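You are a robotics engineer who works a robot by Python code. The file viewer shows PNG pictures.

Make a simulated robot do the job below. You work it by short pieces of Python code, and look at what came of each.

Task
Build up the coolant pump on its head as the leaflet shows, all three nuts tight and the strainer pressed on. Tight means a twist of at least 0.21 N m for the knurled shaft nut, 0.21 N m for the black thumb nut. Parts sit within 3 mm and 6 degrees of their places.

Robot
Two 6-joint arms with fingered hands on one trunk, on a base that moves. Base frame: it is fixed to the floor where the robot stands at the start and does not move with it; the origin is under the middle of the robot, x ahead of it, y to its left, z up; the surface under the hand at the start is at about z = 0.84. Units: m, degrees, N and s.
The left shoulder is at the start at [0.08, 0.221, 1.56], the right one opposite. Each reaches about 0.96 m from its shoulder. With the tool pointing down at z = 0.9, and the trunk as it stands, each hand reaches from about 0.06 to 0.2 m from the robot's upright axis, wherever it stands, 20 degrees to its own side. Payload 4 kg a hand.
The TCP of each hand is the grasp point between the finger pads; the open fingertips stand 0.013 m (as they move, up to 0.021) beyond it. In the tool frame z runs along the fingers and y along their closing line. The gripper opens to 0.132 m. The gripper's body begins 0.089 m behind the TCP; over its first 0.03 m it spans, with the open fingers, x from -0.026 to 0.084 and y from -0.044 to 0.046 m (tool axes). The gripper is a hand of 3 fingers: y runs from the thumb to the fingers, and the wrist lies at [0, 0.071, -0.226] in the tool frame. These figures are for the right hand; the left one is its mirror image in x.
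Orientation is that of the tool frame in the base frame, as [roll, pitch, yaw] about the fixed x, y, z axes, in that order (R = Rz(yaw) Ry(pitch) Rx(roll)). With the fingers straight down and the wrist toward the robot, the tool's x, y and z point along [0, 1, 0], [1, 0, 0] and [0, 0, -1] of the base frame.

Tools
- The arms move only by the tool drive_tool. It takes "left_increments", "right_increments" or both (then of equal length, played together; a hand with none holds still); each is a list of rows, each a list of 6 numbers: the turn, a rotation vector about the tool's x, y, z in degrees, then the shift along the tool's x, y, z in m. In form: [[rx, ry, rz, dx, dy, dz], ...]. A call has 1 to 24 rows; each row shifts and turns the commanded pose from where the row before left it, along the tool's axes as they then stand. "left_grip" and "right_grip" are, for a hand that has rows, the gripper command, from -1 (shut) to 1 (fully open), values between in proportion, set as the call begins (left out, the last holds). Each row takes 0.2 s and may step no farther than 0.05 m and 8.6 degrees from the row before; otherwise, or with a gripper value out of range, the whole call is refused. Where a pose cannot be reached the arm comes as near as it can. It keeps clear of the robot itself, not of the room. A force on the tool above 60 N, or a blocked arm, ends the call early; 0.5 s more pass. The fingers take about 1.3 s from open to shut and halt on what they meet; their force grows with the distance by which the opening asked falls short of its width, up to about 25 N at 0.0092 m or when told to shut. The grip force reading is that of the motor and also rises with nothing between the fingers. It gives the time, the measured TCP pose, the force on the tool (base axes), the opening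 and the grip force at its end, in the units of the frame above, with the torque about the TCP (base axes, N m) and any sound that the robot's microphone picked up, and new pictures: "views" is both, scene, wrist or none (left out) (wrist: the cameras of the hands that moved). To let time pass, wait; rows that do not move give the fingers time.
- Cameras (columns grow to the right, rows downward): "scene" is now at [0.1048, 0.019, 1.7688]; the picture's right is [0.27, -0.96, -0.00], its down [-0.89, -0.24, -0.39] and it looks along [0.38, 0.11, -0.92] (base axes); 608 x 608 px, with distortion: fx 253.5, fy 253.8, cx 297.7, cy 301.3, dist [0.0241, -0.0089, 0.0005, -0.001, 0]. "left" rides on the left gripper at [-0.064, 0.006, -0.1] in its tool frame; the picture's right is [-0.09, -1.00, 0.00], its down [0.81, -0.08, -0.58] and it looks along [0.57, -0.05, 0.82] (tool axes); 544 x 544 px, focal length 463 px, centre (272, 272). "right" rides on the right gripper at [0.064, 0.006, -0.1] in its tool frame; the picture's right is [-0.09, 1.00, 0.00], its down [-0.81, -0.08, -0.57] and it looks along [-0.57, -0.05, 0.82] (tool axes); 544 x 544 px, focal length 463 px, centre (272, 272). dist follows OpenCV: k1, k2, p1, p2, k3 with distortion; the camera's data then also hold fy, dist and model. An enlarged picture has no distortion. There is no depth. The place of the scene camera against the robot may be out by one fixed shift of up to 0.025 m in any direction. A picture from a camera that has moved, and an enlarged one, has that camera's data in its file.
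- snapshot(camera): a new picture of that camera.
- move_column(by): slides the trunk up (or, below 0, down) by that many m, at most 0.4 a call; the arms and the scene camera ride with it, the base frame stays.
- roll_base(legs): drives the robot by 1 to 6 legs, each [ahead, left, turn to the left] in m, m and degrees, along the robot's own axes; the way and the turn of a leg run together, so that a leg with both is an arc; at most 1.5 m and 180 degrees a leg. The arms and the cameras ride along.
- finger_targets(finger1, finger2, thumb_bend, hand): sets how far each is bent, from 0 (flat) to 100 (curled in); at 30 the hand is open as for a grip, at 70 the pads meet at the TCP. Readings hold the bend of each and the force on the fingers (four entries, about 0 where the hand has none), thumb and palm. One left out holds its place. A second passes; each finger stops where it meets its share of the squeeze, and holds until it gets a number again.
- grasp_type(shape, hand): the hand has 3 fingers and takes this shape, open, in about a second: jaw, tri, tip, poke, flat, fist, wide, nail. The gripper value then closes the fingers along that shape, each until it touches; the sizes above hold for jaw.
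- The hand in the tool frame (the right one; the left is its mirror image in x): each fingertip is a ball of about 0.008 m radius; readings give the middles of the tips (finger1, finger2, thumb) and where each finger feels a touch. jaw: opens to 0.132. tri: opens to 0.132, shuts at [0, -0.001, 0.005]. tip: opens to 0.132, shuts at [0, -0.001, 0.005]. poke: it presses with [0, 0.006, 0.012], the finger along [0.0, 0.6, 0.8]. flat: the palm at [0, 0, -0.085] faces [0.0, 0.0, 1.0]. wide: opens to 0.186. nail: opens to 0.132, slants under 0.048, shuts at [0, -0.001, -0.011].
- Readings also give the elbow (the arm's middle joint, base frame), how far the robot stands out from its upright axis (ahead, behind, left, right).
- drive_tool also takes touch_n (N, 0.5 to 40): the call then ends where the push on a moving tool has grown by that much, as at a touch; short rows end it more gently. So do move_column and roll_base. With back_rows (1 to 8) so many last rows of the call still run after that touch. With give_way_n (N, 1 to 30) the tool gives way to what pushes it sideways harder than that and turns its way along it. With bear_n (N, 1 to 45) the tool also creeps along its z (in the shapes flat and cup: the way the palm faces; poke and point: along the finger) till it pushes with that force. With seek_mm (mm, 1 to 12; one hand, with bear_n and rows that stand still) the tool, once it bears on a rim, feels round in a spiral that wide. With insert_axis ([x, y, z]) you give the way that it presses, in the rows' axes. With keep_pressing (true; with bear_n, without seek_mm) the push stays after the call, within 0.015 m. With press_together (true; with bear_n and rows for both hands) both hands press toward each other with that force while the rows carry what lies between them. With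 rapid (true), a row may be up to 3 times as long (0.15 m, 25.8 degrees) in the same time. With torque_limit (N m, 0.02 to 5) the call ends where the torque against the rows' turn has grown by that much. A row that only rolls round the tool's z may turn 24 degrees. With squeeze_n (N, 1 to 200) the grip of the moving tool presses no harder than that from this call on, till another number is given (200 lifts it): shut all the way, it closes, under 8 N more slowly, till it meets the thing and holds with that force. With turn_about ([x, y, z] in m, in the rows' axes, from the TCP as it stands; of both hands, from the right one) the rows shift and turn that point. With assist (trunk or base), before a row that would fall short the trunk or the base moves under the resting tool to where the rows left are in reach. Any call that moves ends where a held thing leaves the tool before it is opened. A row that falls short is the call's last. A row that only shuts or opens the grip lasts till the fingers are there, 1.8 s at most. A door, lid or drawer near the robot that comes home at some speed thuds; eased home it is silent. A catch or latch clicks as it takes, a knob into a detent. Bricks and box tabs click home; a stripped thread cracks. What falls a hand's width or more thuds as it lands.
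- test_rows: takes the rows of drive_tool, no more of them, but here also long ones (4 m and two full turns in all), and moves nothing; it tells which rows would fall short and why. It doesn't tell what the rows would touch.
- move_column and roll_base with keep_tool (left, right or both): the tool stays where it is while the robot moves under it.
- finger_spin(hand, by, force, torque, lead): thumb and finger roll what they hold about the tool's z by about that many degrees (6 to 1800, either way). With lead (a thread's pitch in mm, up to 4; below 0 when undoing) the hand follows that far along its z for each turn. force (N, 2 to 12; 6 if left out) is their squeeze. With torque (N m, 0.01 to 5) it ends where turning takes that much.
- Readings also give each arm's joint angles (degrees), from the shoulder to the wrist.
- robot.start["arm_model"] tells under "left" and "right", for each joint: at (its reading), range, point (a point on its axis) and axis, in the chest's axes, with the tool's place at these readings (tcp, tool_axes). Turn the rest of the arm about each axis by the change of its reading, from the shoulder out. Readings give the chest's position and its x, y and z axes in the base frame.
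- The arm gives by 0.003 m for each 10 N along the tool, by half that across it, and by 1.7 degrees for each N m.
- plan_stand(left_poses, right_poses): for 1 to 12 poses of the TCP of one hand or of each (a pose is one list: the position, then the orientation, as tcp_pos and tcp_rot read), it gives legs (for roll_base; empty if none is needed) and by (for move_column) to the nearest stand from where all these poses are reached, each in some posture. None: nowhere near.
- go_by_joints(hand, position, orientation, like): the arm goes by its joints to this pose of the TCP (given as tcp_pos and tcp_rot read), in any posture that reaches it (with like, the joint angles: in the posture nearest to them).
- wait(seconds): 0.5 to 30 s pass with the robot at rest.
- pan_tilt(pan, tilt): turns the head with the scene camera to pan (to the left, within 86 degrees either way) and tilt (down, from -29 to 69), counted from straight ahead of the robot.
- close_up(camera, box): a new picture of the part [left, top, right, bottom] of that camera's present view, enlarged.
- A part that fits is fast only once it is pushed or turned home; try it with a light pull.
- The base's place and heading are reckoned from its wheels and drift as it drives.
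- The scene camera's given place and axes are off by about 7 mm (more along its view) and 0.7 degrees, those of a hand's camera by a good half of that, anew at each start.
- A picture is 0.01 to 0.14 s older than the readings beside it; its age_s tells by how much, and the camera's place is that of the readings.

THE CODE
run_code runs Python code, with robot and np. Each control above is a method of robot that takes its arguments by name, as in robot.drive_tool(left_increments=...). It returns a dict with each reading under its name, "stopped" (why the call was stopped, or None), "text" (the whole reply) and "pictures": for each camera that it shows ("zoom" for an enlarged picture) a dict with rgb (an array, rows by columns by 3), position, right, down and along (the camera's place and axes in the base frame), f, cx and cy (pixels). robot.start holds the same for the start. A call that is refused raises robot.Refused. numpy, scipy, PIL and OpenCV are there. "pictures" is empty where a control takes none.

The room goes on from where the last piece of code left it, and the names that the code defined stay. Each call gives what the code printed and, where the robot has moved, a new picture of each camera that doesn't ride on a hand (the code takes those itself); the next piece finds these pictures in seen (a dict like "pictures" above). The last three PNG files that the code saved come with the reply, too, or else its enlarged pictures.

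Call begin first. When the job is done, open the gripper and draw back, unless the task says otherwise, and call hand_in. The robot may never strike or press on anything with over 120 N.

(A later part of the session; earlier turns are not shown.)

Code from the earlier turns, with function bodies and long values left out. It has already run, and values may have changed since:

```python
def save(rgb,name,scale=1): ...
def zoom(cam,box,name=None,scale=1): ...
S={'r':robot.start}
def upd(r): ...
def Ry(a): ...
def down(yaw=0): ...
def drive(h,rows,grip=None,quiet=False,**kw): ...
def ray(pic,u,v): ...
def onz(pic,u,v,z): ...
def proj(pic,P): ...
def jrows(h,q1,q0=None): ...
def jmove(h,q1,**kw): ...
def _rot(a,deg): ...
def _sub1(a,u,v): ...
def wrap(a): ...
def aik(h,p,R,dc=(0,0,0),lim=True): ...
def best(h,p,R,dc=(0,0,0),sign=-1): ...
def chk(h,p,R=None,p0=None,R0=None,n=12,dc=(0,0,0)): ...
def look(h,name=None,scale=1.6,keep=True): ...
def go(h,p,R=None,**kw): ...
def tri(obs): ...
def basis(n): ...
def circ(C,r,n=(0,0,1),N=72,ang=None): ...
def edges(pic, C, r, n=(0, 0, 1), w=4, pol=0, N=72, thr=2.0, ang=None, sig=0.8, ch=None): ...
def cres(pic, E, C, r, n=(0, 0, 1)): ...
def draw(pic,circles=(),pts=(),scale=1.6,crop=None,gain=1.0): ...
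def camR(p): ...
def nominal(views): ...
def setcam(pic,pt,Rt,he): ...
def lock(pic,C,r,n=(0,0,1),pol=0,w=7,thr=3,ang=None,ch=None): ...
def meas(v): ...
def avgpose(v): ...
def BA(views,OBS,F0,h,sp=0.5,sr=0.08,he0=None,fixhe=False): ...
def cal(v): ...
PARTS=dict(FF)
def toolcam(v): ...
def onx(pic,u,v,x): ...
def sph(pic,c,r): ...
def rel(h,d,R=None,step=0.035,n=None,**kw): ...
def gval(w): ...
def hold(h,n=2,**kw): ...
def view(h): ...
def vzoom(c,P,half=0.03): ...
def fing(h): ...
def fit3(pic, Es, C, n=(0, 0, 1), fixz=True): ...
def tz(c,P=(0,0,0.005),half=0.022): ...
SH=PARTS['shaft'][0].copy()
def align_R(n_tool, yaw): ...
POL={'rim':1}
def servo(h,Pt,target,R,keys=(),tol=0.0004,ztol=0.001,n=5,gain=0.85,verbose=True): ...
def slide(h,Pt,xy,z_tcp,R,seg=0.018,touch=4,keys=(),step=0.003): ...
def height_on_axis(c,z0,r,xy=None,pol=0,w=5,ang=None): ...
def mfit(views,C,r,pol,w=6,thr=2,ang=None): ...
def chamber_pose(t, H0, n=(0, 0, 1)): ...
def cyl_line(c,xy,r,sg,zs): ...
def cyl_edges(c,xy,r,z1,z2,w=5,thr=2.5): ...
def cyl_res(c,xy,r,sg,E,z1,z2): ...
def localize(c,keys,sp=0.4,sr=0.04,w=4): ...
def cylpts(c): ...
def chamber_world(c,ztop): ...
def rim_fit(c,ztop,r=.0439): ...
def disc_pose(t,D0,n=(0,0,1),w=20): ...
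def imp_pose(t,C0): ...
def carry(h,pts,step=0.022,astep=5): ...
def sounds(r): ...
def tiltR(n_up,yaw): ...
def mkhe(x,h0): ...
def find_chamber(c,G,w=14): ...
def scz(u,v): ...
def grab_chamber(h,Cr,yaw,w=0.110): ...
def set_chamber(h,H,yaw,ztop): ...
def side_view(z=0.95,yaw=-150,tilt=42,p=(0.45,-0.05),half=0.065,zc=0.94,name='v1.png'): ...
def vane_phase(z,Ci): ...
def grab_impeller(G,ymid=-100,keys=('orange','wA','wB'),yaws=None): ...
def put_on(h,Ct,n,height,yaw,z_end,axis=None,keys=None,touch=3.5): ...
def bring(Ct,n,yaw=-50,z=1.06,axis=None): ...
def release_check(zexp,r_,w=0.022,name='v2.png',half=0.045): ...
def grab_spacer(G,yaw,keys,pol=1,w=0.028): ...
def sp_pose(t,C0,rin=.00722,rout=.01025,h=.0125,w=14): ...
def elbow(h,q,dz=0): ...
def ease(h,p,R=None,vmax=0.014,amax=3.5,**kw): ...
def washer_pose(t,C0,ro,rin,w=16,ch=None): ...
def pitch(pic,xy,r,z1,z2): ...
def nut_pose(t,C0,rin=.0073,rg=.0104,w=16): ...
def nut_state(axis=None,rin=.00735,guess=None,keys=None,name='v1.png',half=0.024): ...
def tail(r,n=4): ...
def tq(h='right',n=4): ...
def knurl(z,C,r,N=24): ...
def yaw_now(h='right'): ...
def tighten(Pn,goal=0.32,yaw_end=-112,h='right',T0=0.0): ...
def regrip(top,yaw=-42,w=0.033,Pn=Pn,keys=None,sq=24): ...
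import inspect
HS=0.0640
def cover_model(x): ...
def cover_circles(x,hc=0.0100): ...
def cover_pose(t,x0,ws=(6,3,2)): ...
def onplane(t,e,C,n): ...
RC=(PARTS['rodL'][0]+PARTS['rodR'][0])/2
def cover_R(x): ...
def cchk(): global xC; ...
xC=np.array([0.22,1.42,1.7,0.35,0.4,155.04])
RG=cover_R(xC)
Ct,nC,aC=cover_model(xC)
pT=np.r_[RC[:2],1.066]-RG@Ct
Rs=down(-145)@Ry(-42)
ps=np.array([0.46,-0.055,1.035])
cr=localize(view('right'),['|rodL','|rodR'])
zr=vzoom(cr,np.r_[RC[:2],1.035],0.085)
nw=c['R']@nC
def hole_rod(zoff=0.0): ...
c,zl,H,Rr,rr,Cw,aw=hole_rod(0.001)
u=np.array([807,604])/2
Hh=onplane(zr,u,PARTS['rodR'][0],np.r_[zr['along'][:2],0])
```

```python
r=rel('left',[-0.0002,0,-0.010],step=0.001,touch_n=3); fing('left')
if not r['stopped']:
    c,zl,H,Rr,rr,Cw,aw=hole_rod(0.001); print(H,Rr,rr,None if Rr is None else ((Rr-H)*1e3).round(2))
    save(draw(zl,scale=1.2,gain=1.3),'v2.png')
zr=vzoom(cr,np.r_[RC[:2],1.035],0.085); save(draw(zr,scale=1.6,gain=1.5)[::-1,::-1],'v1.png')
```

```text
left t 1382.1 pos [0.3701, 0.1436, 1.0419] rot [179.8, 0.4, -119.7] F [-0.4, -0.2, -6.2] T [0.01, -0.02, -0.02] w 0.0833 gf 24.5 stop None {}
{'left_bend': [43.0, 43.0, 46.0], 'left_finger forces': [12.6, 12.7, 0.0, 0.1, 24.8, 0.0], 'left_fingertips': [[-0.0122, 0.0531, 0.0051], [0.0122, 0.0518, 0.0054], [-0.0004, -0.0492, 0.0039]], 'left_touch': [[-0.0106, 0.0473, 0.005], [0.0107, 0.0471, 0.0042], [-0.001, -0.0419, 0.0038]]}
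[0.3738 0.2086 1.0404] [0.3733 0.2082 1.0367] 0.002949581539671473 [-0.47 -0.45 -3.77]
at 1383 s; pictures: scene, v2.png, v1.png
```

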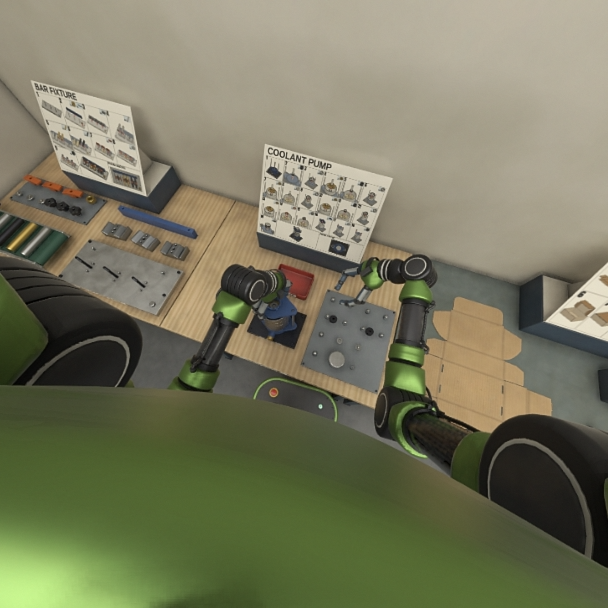

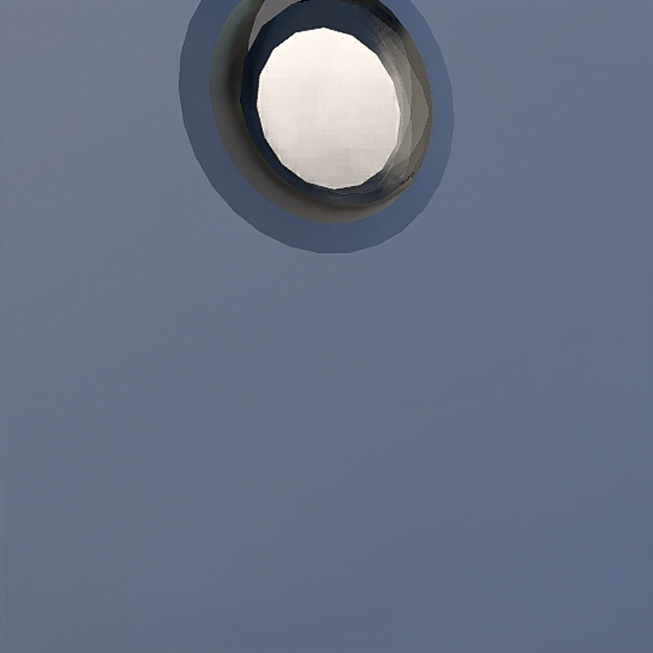

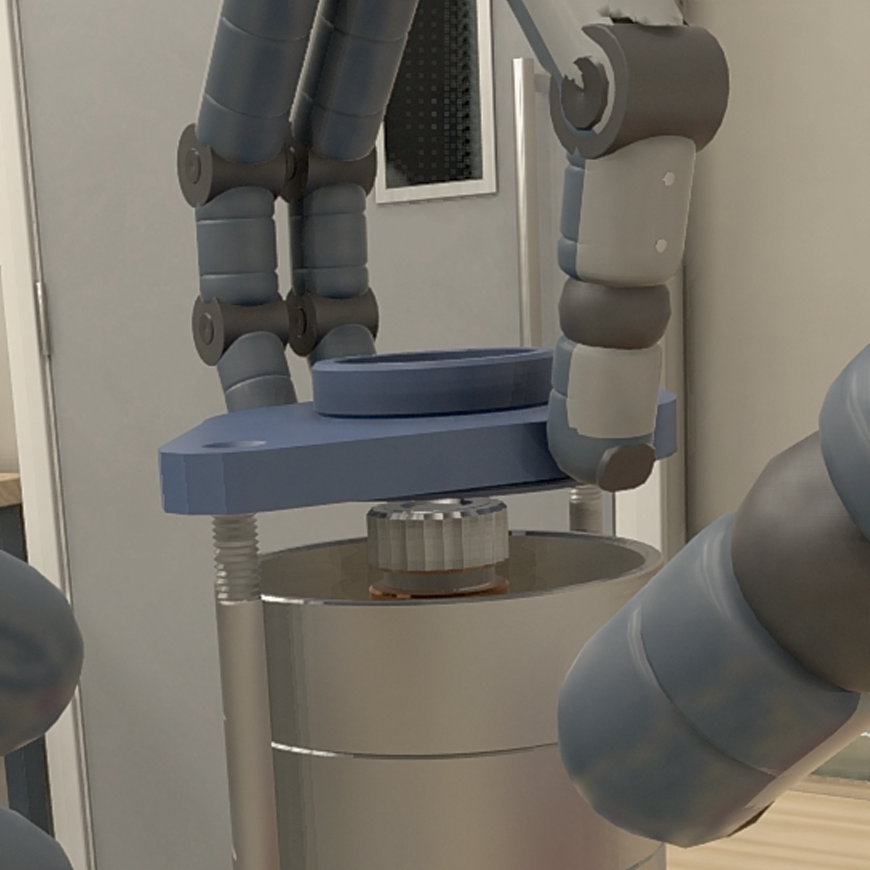

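```python
r=rel('left',[-0.0003,-0.0004,-0.012],step=0.001,touch_n=3)
if not r['stopped']:
    r=rel('left',[0,0,-0.011],step=0.0007,touch_n=6)
fing('left'); print(tq('left',3))
zr=vzoom(cr,np.r_[RC[:2],1.02],0.085); save(draw(zr,[(np.r_[PARTS['rodR'][0][:2],1.020],0.0055),(np.r_[RC[:2],1.010],0.0444)],scale=2,gain=1.5)[::-1,::-1],'v1.png')
```

```text
left t 1385.5 pos [0.3686, 0.1434, 1.0298] rot [179.8, 0.4, -119.7] F [-0.5, 0.4, -6.8] T [0.0, -0.01, 0.01] w 0.0833 gf 24.8 stop None {}
left t 1389.4 pos [0.3684, 0.1419, 1.0218] rot [-179.9, 0.5, -119.7] F [-1.0, -0.9, -4.7] T [-0.05, -0.08, -0.02] w 0.0828 gf 25.2 stop stopped in row 16 (left hand): the force on the tool changed by as much as was asked; the commanded pose now lies on the row's line, as far along as the tool got {}
{'left_bend': [43.0, 43.0, 46.0], 'left_finger forces': [12.8, 12.7, 0.0, 0.0, 24.8, 0.0], 'left_fingertips': [[-0.0122, 0.0531, 0.0051], [0.0122, 0.0518, 0.0054], [-0.0004, -0.0492, 0.0039]], 'left_touch': [[-0.0109, 0.0477, 0.0042], [0.0112, 0.0474, 0.0049], [-0.0005, -0.0424, 0.0041]]}
(array([-0.06, -0.06, -0.01]), array([-0.6   ,  0.2   , -4.9667]), array([0.    , 0.0141, 0.    ]))
at 1391 s; pictures: scene, v1.png
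```

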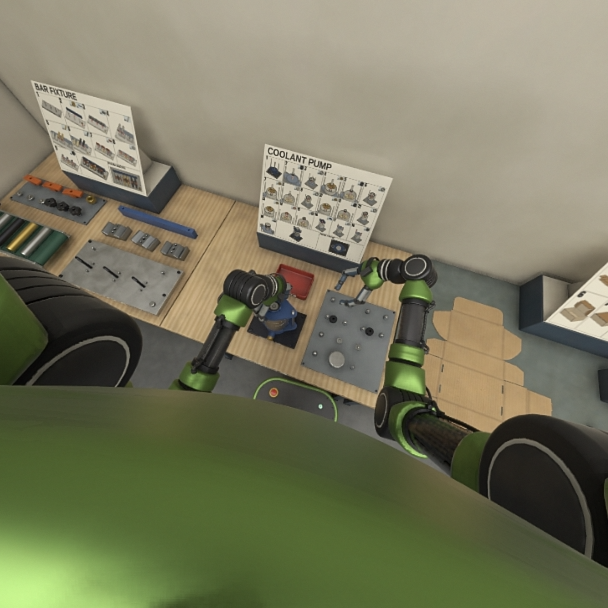

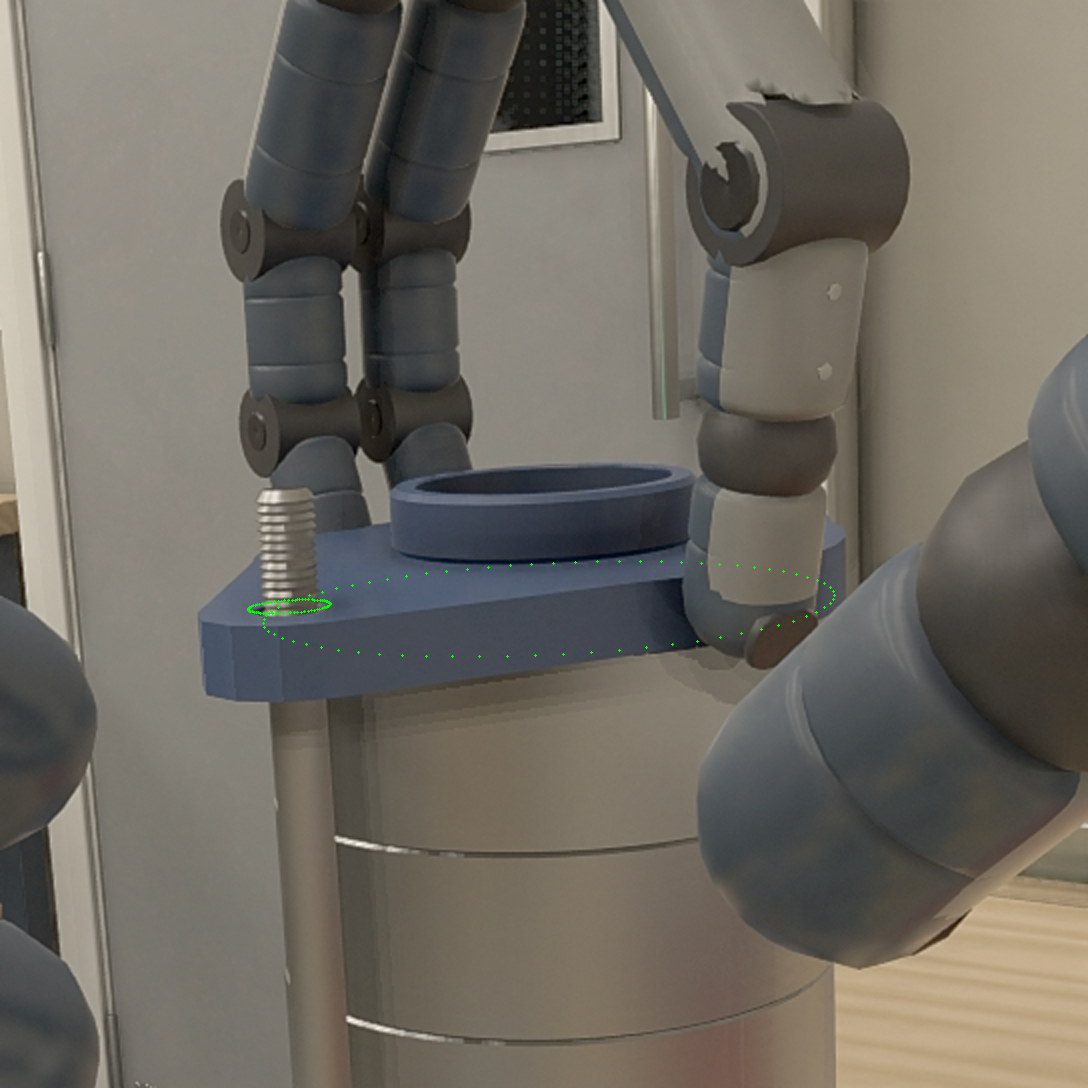

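```python
r=rel('left',[0.0003,0.0005,-0.001],step=0.0005); print(tq('left',2))
r=hold('left',3,grip=gval(0.104)); print(sounds(r))
r=rel('left',[0,0,0.048],step=0.006)
c=localize(view('left'),['rodL','rodR']); print(c['used'],c['corr'])
xw=cover_pose(toolcam(c),np.r_[c['R'].T@(np.r_[RC[:2],1.020]-c['P'])*1e3,xC[3:]]); print(xw)
C_,n_,a_=cover_model(xw[0]); print(c['P']+c['R']@C_, c['R']@n_)
save(draw(c,[(np.r_[RC[:2],1.030],0.020),(np.r_[RC[:2],1.020],0.046)],scale=1.6,gain=1.4),'v2.png')
go('left',(0.41,0.33,1.075),down(140),quiet=True); go('left',(0.46,0.44,1.07),down(140))
zr=vzoom(cr,np.r_[RC[:2],1.01],0.085); save(draw(zr,scale=2,gain=1.5)[::-1,::-1],'v1.png')
```

```text
left t 1391.6 pos [0.3684, 0.1421, 1.0219] rot [179.9, 0.5, -119.7] F [-0.8, -1.3, -4.5] T [-0.01, -0.05, -0.01] w 0.0828 gf 25.4 stop None {}
(array([-0.07 , -0.065, -0.005]), array([ 0.7 , -1.65, -5.  ]), array([0.01 , 0.015, 0.025]))
left t 1394.2 pos [0.3697, 0.1437, 1.0211] rot [179.9, 0.5, -119.6] F [0.3, 0.0, 0.0] T [-0.01, 0.01, 0.01] w 0.1029 gf 0.0 stop None {}
[]
left t 1396.5 pos [0.3703, 0.1433, 1.0676] rot [179.9, 0.5, -119.6] F [0.4, 0.6, -0.1] T [-0.03, -0.01, -0.02] w 0.1029 gf 0.0 stop None {}
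['rodL', 'rodR'] [-0.01 -0.92  0.36]
(array([  0.7957,   2.1024,  48.3783,   0.2656,   0.4915, 155.1279]), array([ 9.99, -0.02,  0.28,  0.07]), [13, 33, 72, 46], 0.16632609087501737)
[0.3676 0.1444 1.0197] [ 0.0019 -0.0013 -1.    ]
left t 1400.5 pos [0.4604, 0.4416, 1.0662] rot [-179.8, -0.2, -130.1] F [0.9, 0.1, -0.2] T [0.05, 0.02, 0.03] w 0.1029 gf 0.1 stop None {}
at 1400 s; pictures: scene, v2.png, v1.png
```

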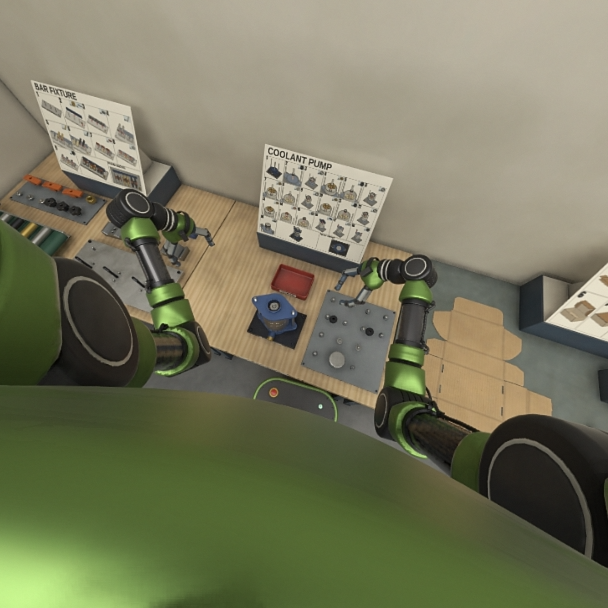

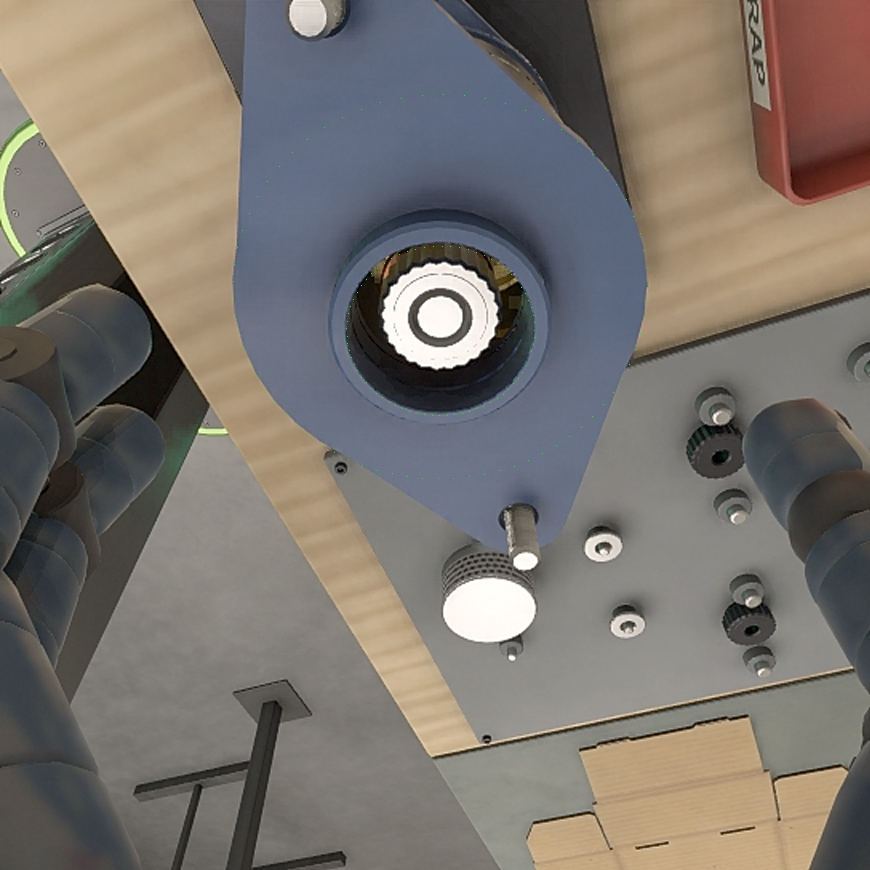

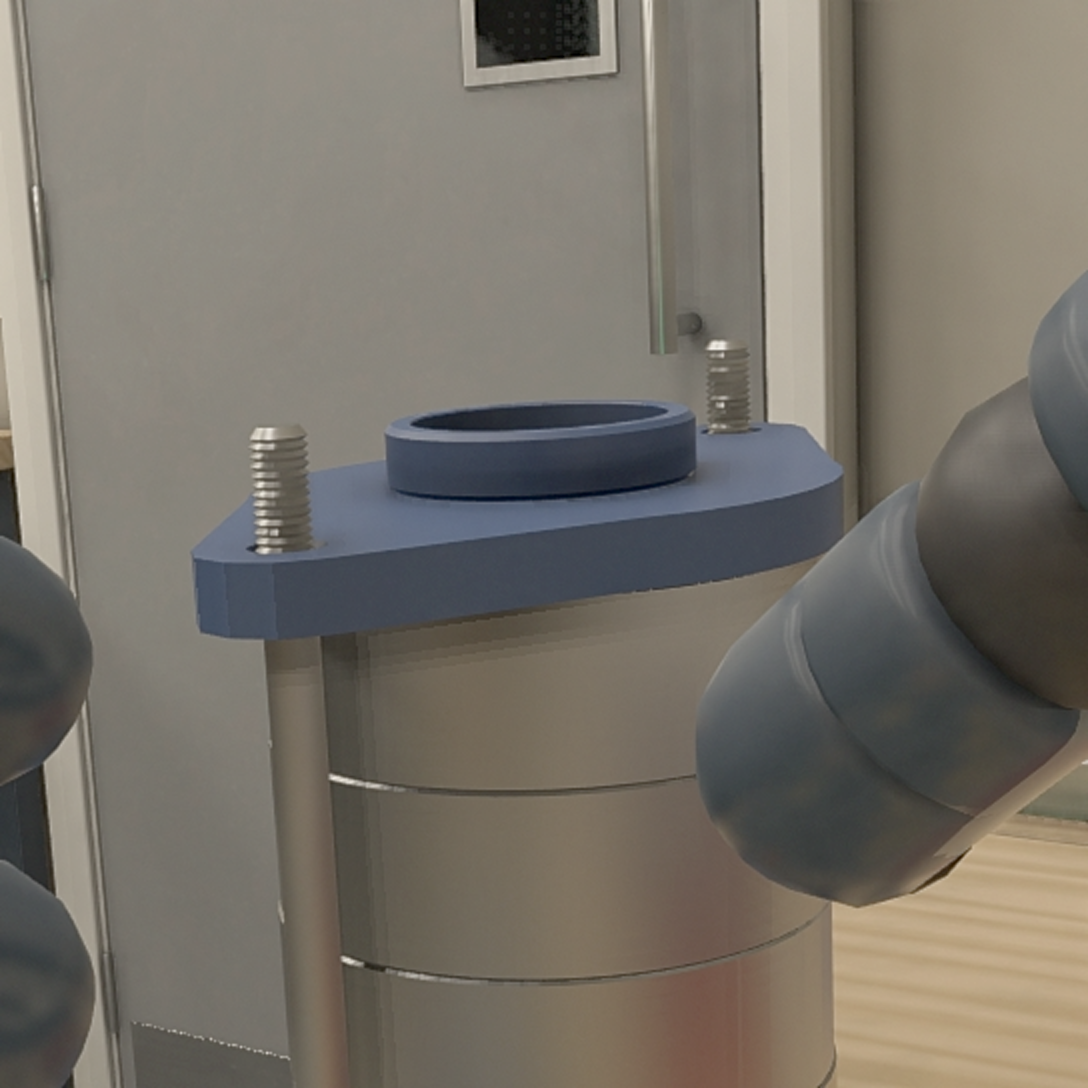

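```python
import linecache
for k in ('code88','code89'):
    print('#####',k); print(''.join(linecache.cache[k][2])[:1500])
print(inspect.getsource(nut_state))
PARTS['collar']=(np.array([0.3675,0.1438,1.030]),0.0200); POL['collar']=1
HK2=['rodL','rodR','shaft']
go('right',[0.44,-0.08,1.0],down(-110),quiet=True)
Rp=down(-100); G=PARTS['wA'][0].copy()
go('right',G+[0,0,0.035],Rp,grip=gval(0.030))
c=localize(view('right'),['wB','strainer']); print(c['used'],c['corr']); z=vzoom(c,G,0.02)
C_,r_,E=lock(z,G,0.0105,pol=-1,w=14); print(C_,r_)
save(np.hstack([draw(c,gain=1.3),draw(z,[(C_,r_),(C_,0.0043)],gain=1.3)]),'v1.png')
```

```text
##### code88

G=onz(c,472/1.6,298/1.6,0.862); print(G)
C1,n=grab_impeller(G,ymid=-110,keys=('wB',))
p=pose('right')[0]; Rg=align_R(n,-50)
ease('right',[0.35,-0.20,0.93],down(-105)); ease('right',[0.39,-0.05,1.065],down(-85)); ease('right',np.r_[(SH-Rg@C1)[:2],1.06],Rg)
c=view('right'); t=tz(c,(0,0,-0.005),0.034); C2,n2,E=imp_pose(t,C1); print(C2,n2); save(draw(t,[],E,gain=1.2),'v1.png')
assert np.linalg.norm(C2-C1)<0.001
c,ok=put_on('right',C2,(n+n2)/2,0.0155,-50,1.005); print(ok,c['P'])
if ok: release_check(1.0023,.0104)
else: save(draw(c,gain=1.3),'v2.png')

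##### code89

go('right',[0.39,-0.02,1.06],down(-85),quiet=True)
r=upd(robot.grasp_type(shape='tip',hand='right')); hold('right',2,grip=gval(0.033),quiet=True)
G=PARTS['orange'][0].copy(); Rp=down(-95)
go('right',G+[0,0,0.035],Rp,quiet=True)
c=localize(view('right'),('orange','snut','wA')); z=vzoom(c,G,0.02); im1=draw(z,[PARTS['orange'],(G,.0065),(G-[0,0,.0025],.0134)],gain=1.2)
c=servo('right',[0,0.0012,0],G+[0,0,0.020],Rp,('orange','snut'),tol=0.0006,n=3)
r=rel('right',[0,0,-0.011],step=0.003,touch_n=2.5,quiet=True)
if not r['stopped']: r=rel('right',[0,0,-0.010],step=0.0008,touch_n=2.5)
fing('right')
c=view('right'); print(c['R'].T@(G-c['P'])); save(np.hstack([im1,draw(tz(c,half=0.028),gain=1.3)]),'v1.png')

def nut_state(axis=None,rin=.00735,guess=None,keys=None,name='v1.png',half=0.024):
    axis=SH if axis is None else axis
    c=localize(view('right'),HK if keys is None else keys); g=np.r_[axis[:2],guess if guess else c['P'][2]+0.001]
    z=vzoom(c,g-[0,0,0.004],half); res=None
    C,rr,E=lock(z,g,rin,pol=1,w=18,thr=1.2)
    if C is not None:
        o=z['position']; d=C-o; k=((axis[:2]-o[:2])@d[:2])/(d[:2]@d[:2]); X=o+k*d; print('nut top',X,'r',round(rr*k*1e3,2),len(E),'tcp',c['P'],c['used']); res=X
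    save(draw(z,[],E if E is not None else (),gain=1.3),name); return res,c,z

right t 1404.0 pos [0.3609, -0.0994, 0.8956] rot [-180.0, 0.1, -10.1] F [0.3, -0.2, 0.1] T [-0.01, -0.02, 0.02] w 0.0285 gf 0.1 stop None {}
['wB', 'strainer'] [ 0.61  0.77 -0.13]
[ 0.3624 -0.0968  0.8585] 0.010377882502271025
at 1405 s; pictures: scene, v1.png
```

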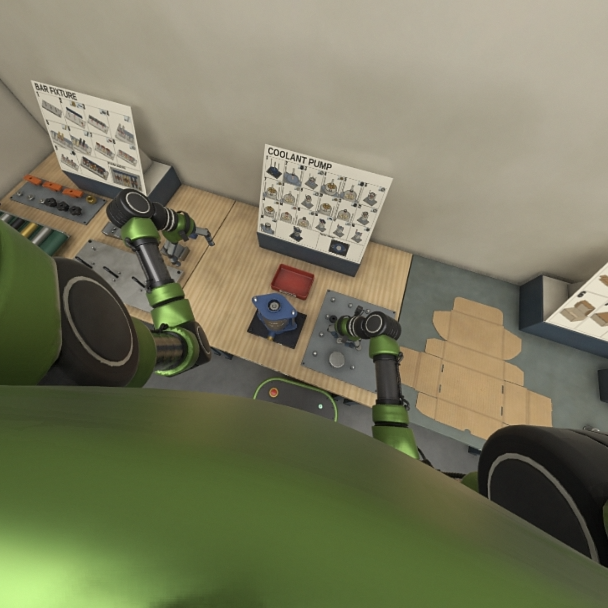

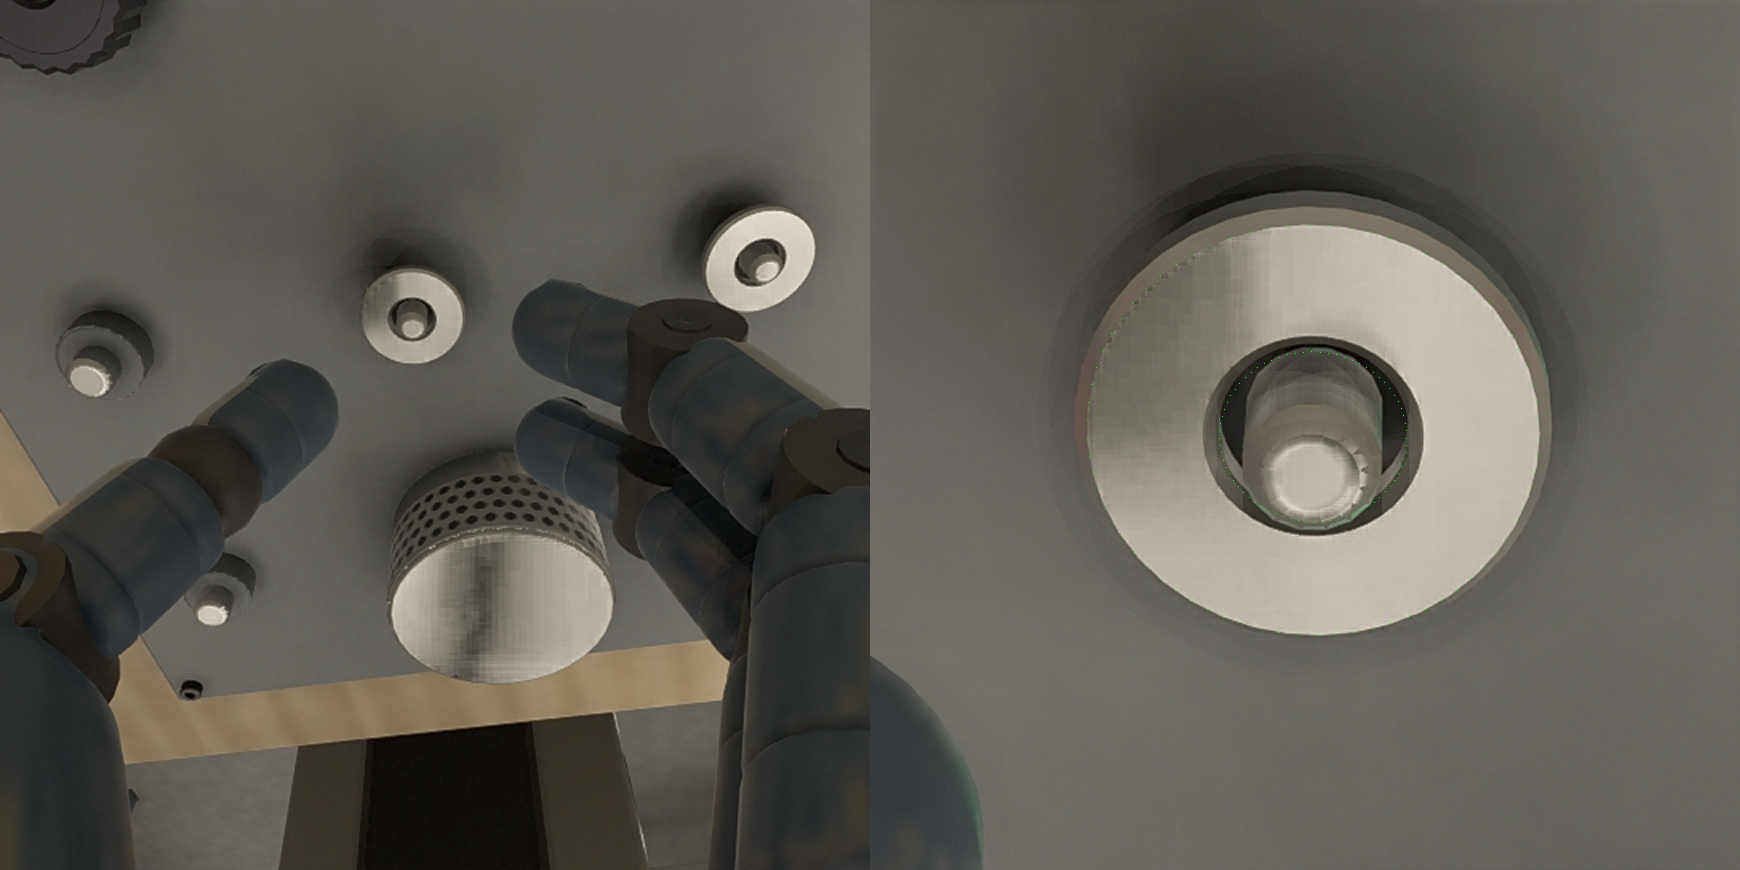

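```python
def grab_washer(key,keys):
    G=PARTS[key][0].copy(); Pt=np.array([0,0.0015,0])
    c=servo('right',Pt,G+[0,0,0.020],Rp,keys,tol=0.0006,n=3)
    r=rel('right',[0,0,-0.011],step=0.003,touch_n=2.5,quiet=True)
    if not r['stopped']: r=rel('right',[0,0,-0.010],step=0.0008,touch_n=2.5)
    fing('right')
    c=view('right'); t=tz(c,half=0.02); Cq,rr,E=lock(t,c['R'].T@(G-c['P']),0.0104,pol=-1,w=22); print('washer in tool',Cq,rr)
    return c,t,Cq
c,t,Cq=grab_washer('wA',('wA','wB','strainer'))
save(draw(t,[(Cq,0.0104)],gain=1.3),'v1.png')
```

```text
err mm [  1.02   3.37 -16.03] ang 0.13 ['wA', 'wB', 'strainer'] [ 0.67  0.85 -0.06]
 err mm [-0.45 -0.38  0.03] ang 0.16 ['wA', 'wB', 'strainer'] [-0.09  0.07 -0.44]
right t 1410.5 pos [0.3635, -0.0937, 0.8624] rot [-180.0, 0.1, -10.1] F [-0.6, -0.4, 2.0] T [0.03, -0.02, -0.04] w 0.031 gf 0.0 stop stopped in row 9 (right hand): the force on the tool changed by as much as was asked; the commanded pose now lies on the row's line, as far along as the tool got {}
{'right_bend': [61.0, 61.0, 61.0], 'right_finger forces': [0.0, 0.1, 0.0, 0.0, 1.3, 0.0], 'right_fingertips': [[0.0125, 0.0226, 0.0049], [-0.0125, 0.0231, 0.005], [-0.0002, -0.0247, 0.0042]], 'right_touch': [None, None, [0.0005, -0.026, 0.0145]]}
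washer in tool [-0.0009  0.0029  0.0042] 0.010401826803658044
at 1411 s; pictures: scene, v1.png
```

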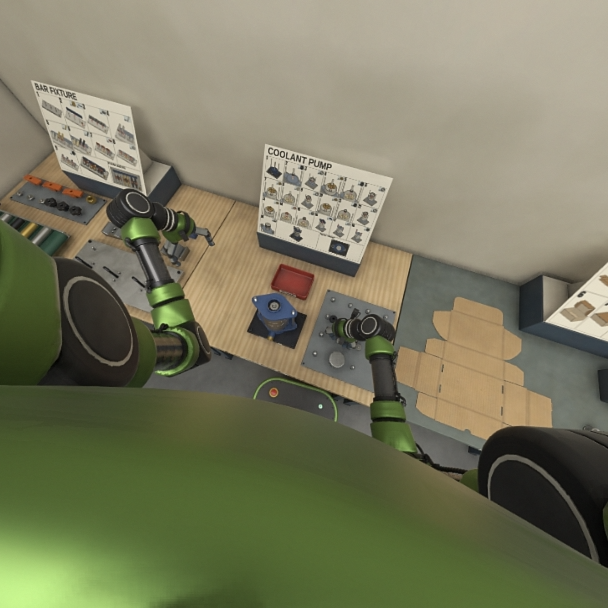

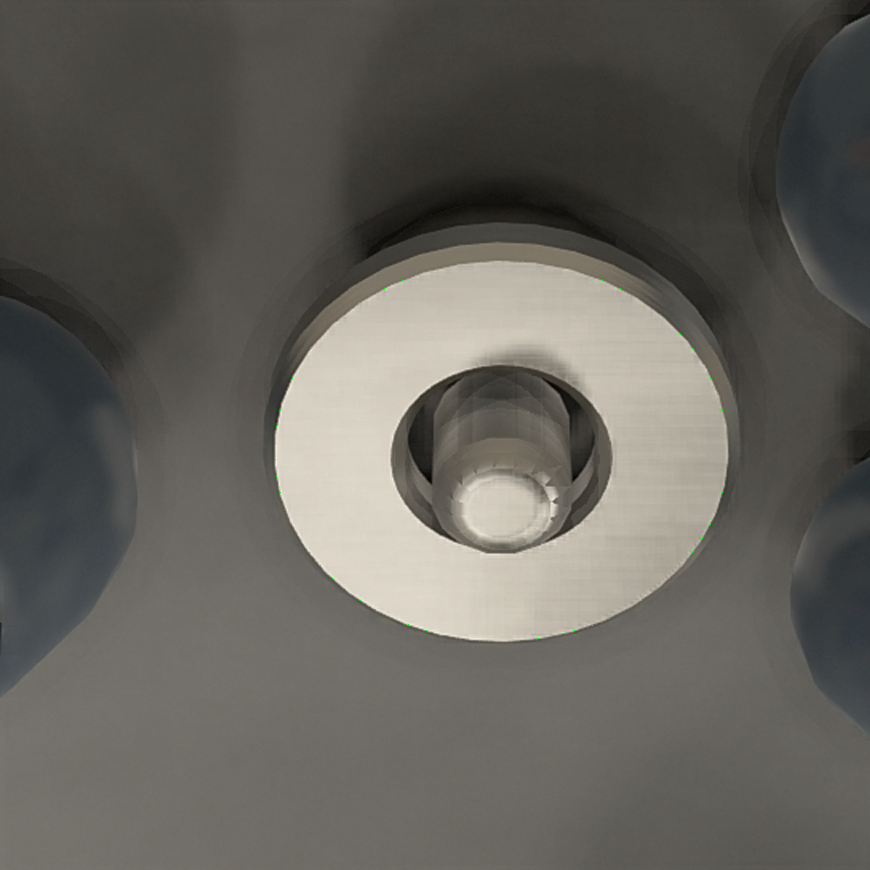

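```python
def pinch_washer(Cq):
    drive('right',[[0,0,0,float(Cq[0]*0.8),float((Cq[1]-0.0017)*0.8),-0.0001]],quiet=True)
    r=hold('right',2,grip=-1,squeeze_n=4,quiet=True); r=hold('right',2); fing('right')
    c=view('right'); t=tz(c,half=0.02); Cq,n,E=washer_pose(t,np.array([0,0.0018,Cq[2]]),.0104,.00505,w=22)
    r=rel('right',[0,0,0.010],step=0.002); r=upd(robot.wait(seconds=1)); fing('right')
    c=view('right'); t=tz(c,half=0.02); C1,n,E=washer_pose(t,Cq,.0104,.00505); save(draw(t,[],E,gain=1.3),'v1.png')
    return C1,n
C1,n=pinch_washer(Cq)
```

```text
right t 1413.4 pos [0.3621, -0.0955, 0.8634] rot [179.9, 0.0, -10.1] F [-0.1, -0.3, 0.8] T [-0.02, -0.02, -0.03] w 0.011 gf 4.2 stop None {}
{'right_bend': [66.0, 66.0, 66.0], 'right_finger forces': [3.7, 2.3, 0.0, 0.0, 4.3, 0.0], 'right_fingertips': [[0.0125, 0.0139, 0.0057], [-0.0116, 0.013, 0.0057], [-0.0001, -0.0155, 0.0038]], 'right_touch': [[0.0092, 0.0108, 0.0077], [-0.0063, 0.01, 0.0058], [-0.0014, -0.008, 0.0041]]}
  washer [0.0002 0.003  0.0037] [ 0.003  -0.0502  0.9987] 58 61 0.29
right t 1415.5 pos [0.3626, -0.095, 0.8718] rot [179.9, 0.0, -10.1] F [0.0, 0.1, -0.5] T [0.0, -0.02, -0.02] w 0.011 gf 4.4 stop None {}
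{'right_bend': [66.0, 66.0, 66.0], 'right_finger forces': [3.3, 2.2, 0.1, 0.1, 4.5, 0.0], 'right_fingertips': [[0.0125, 0.0139, 0.0057], [-0.0116, 0.013, 0.0057], [-0.0001, -0.0155, 0.0038]], 'right_touch': [[0.0079, 0.0087, 0.006], [-0.0054, 0.0098, 0.0052], [-0.0005, -0.0082, 0.0037]]}
  washer [0.0002 0.0029 0.0035] [ 0.0167 -0.0461  0.9988] 58 72 0.21
at 1417 s; pictures: scene, v1.png
```

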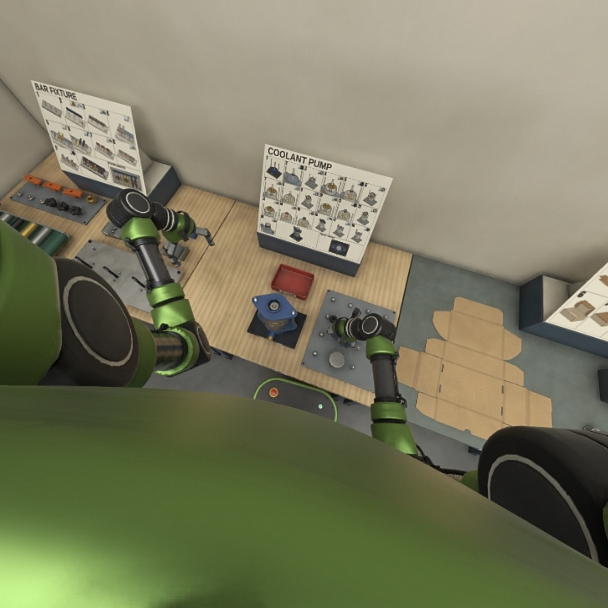

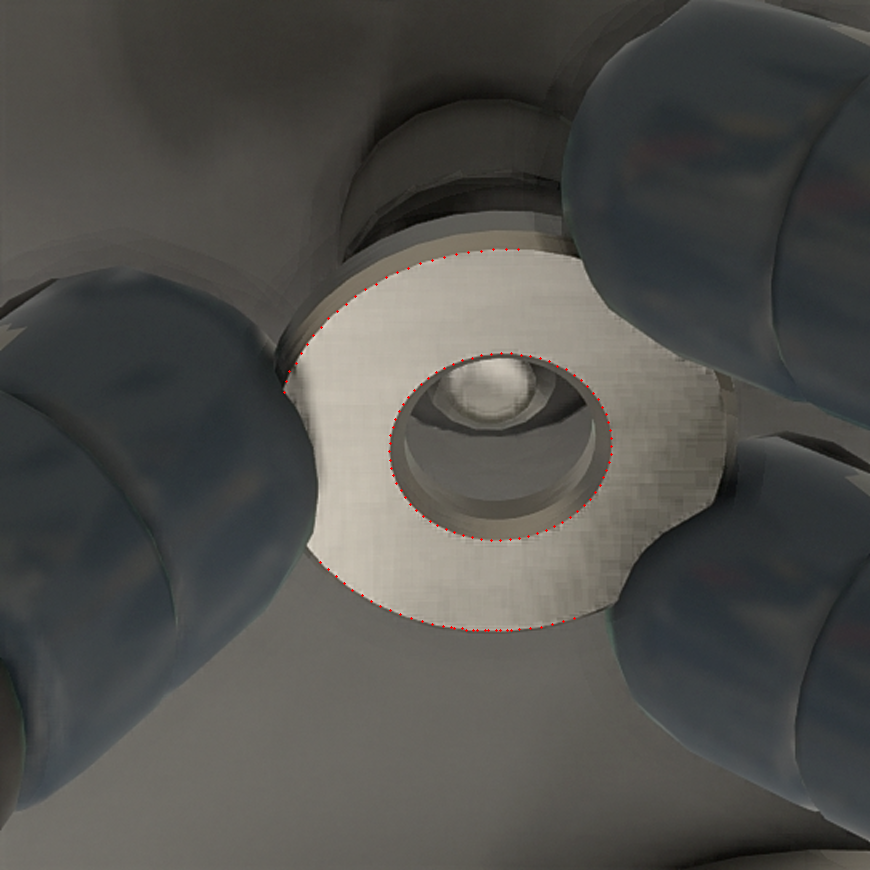

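```python
HK2=['rodL','rodR','collar','shaft']
RL=PARTS['rodL'][0].copy(); RR=PARTS['rodR'][0].copy()
Rg=align_R(n,-50)
ease('right',[0.372,-0.07,0.96]); ease('right',[0.385,-0.02,1.075],down(-85)); ease('right',np.r_[(RL-Rg@C1)[:2],1.072],Rg)
c=view('right'); t=tz(c,half=0.02); C2,n2,E=washer_pose(t,C1,.0104,.00505,w=11)
assert np.linalg.norm(C2-C1)<0.0012
nn=(n+n2)/2; Rg=align_R(nn,-50); Pb=C2+nn*0.003
c=servo('right',Pb,RL+[0,0,0.003],Rg,HK2,tol=0.00055,n=5)
t=tz(c,half=0.02)
save(np.hstack([draw(c,[PARTS[k] for k in HK2],gain=1.3),draw(t,[(c['R'].T@(RL-c['P']),0.00295)],gain=1.3)]),'v1.png')
```

```text
washer [0.0002 0.0027 0.0035] [ 0.0004 -0.0315  0.9995] 58 72 0.2
 err mm [  2.05   0.54 -27.98] ang 0.72 ['rodL'] [ 0.28  0.22 -0.18]
 err mm [ 0.01  0.22 -0.27] ang 0.53 ['rodL'] [-0.28  0.32  0.01]
at 1432 s; pictures: scene, v1.png
```

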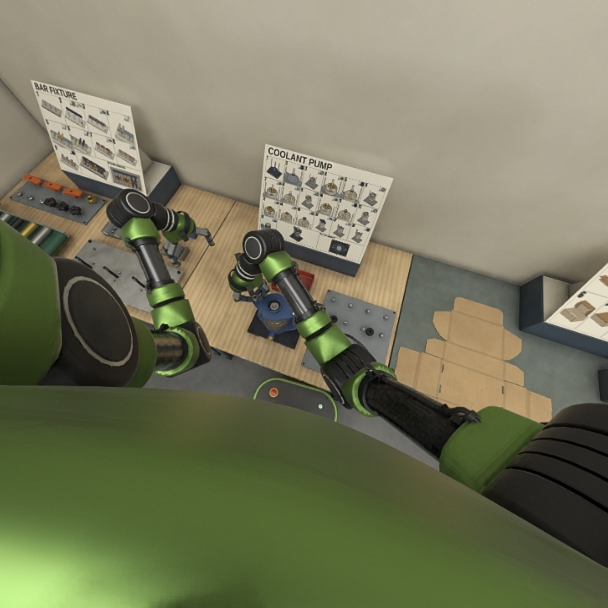

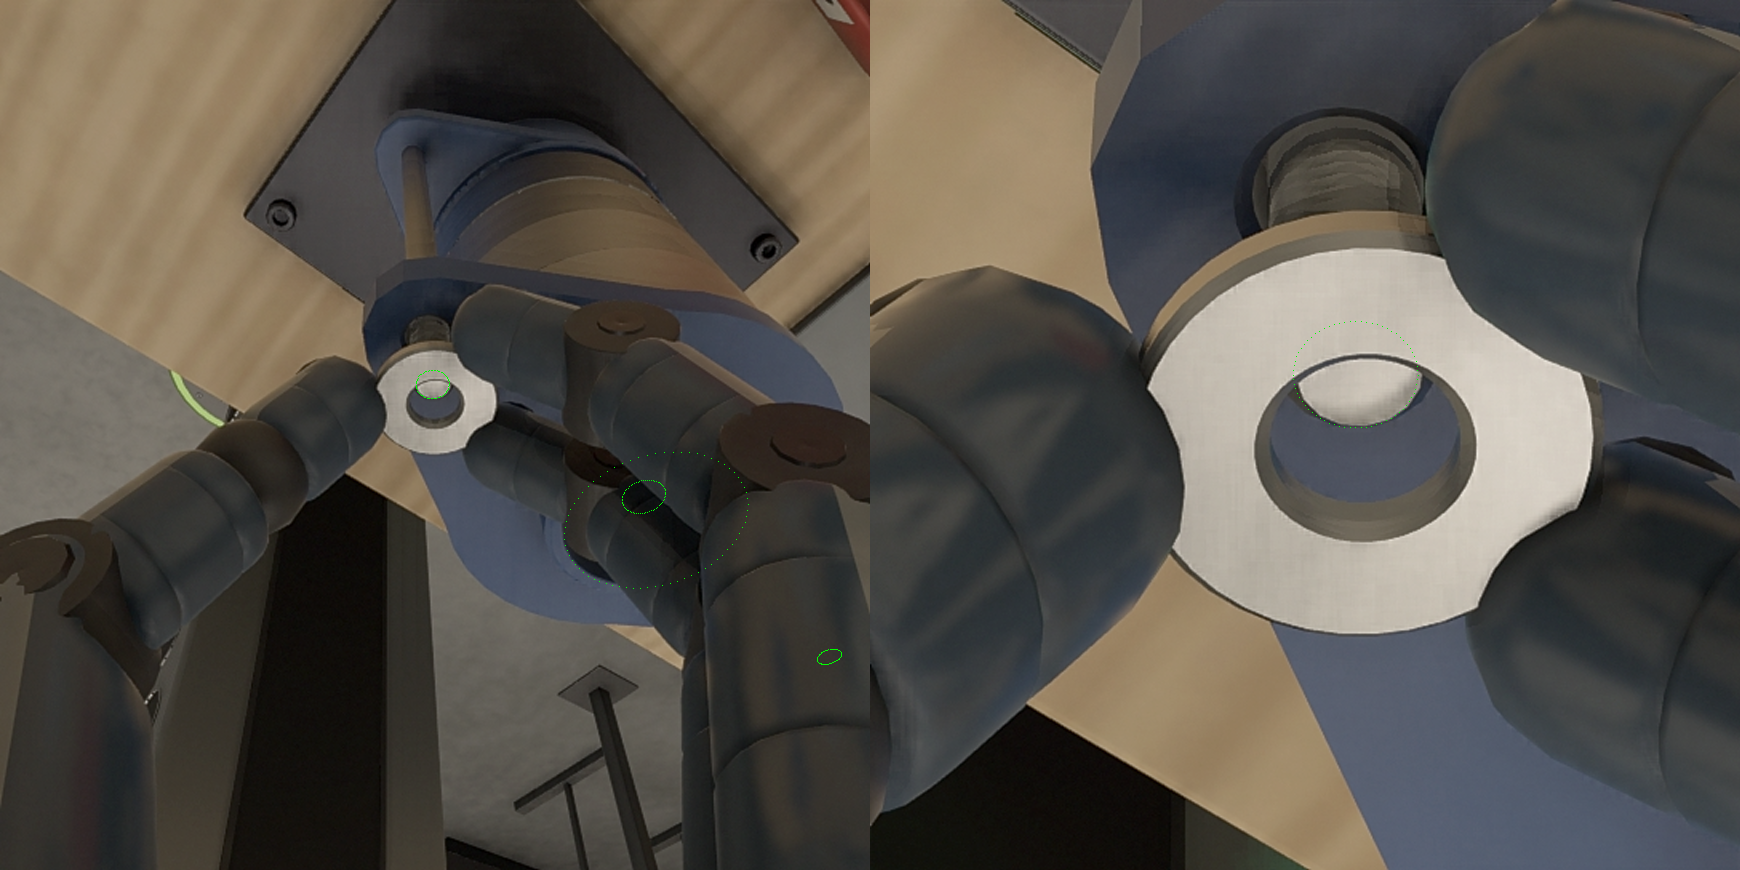

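```python
r=rel('right',[0,0,1.0358-c['P'][2]],step=0.0007,touch_n=2.2); fing('right')
c=localize(view('right'),HK2); t=tz(c,half=0.02); C3,n3,E=washer_pose(t,C2,.0104,.00505,w=11)
print('washer top rel rod top',(c['P']+c['R']@C3-RL)*1e3)
save(draw(t,[(c['R'].T@(RL-c['P']),0.00295)],gain=1.3),'v1.png')
```

```text
right t 1435.6 pos [0.3727, 0.21, 1.036] rot [177.2, 0.8, 40.0] F [-1.3, 0.4, 0.4] T [0.01, 0.02, 0.0] w 0.0118 gf 3.8 stop None {}
{'right_bend': [67.0, 67.0, 66.0], 'right_finger forces': [2.7, 2.6, 0.0, 0.0, 4.9, 0.1], 'right_fingertips': [[0.0121, 0.0131, 0.0061], [-0.0117, 0.0144, 0.0047], [0.0002, -0.0162, 0.0038]], 'right_touch': [[0.0073, 0.0076, 0.0051], [-0.0067, 0.01, 0.0046], [-0.0012, -0.0097, 0.0045]]}
  washer [-0.      0.0025  0.0033] [-0.0009 -0.0357  0.9994] 57 56 0.19
washer top rel rod top [ 1.0183  0.0509 -3.1655]
at 1436 s; pictures: scene, v1.png
```

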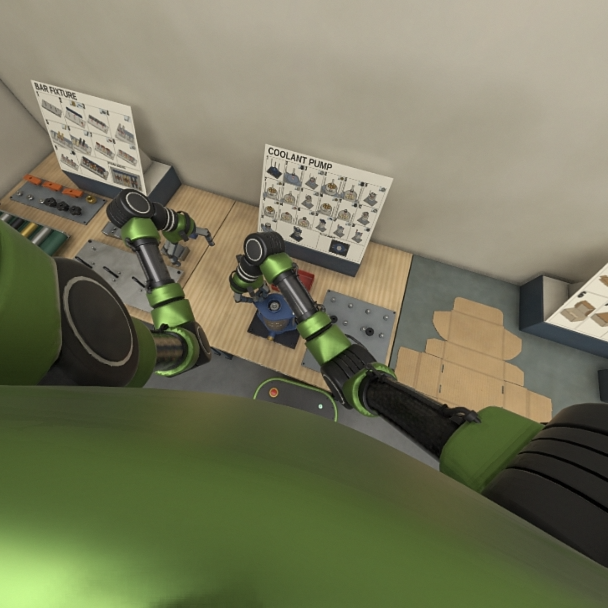

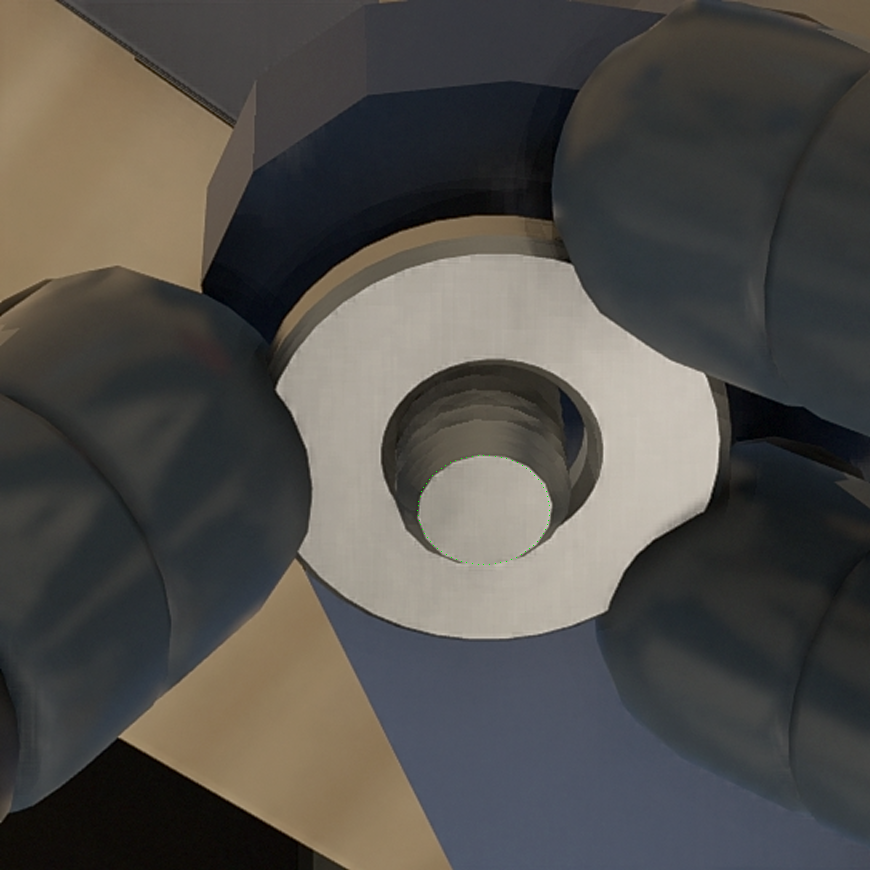

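```python
def washer_down(ax):
    r=hold('right',3,grip=gval(0.026)); print(sounds(r))
    r=rel('right',[0,0,0.024],step=0.006,quiet=True)
    c=localize(view('right'),HK2); g=np.r_[ax[:2],1.023]; z=vzoom(c,g+[0,0,0.003],0.022)
    C,rr,E=lock(z,g,0.0104,pol=-1,w=16)
    if C is not None:
        o=z['position']; d=C-o; k=((ax[:2]-o[:2])@d[:2])/(d[:2]@d[:2]); print('washer top',o+k*d,rr*k,c['used'])
    save(draw(z,[(g,0.0104)],gain=1.3),'v1.png')
washer_down(RL)
go('right',[0.375,0.20,1.075],down(-60),quiet=True); go('right',[0.385,-0.02,1.07],down(-90),quiet=True)
G=PARTS['wB'][0].copy(); Rp=down(-105)
go('right',G+[0,0,0.035],Rp,grip=gval(0.030))
c,t,Cq=grab_washer('wB',('wB','strainer'))
save(draw(t,[(Cq,0.0104)],gain=1.3),'v2.png')
```

```text
right t 1437.7 pos [0.373, 0.2099, 1.0358] rot [177.2, 0.8, 40.0] F [-0.1, -0.3, 0.0] T [0.01, 0.0, 0.01] w 0.0242 gf 0.1 stop None {}
[]
washer top [0.3729 0.2075 1.0235] 0.010322599362605652 ['rodL']
right t 1444.6 pos [0.3569, -0.1647, 0.8901] rot [-179.8, 0.4, -15.0] F [0.6, -0.6, -0.5] T [0.0, 0.01, -0.02] w 0.0298 gf 0.2 stop None {}
 err mm [  0.22   0.59 -11.35] ang 0.37 ['wB', 'strainer'] [-0.21 -0.41 -0.19]
 err mm [ 0.32  0.16 -0.33] ang 0.27 ['wB', 'strainer'] [-0.28 -0.24 -0.11]
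right t 1451.2 pos [0.3553, -0.1646, 0.8624] rot [179.8, -0.2, -15.1] F [0.6, -0.4, -0.4] T [0.03, 0.03, -0.01] w 0.0318 gf 0.1 stop stopped in row 12 (right hand): the force on the tool changed by as much as was asked; the commanded pose now lies on the row's line, as far along as the tool got {}
{'right_bend': [61.0, 61.0, 60.0], 'right_finger forces': [0.0, 0.0, 0.1, 0.1, 0.0, 0.1], 'right_fingertips': [[0.0125, 0.0225, 0.0053], [-0.0121, 0.0229, 0.0056], [0.0013, -0.0241, 0.0039]]}
washer in tool [0.0012 0.0016 0.0034] 0.010370951598212668
at 1452 s; pictures: scene, v1.png, v2.png
```

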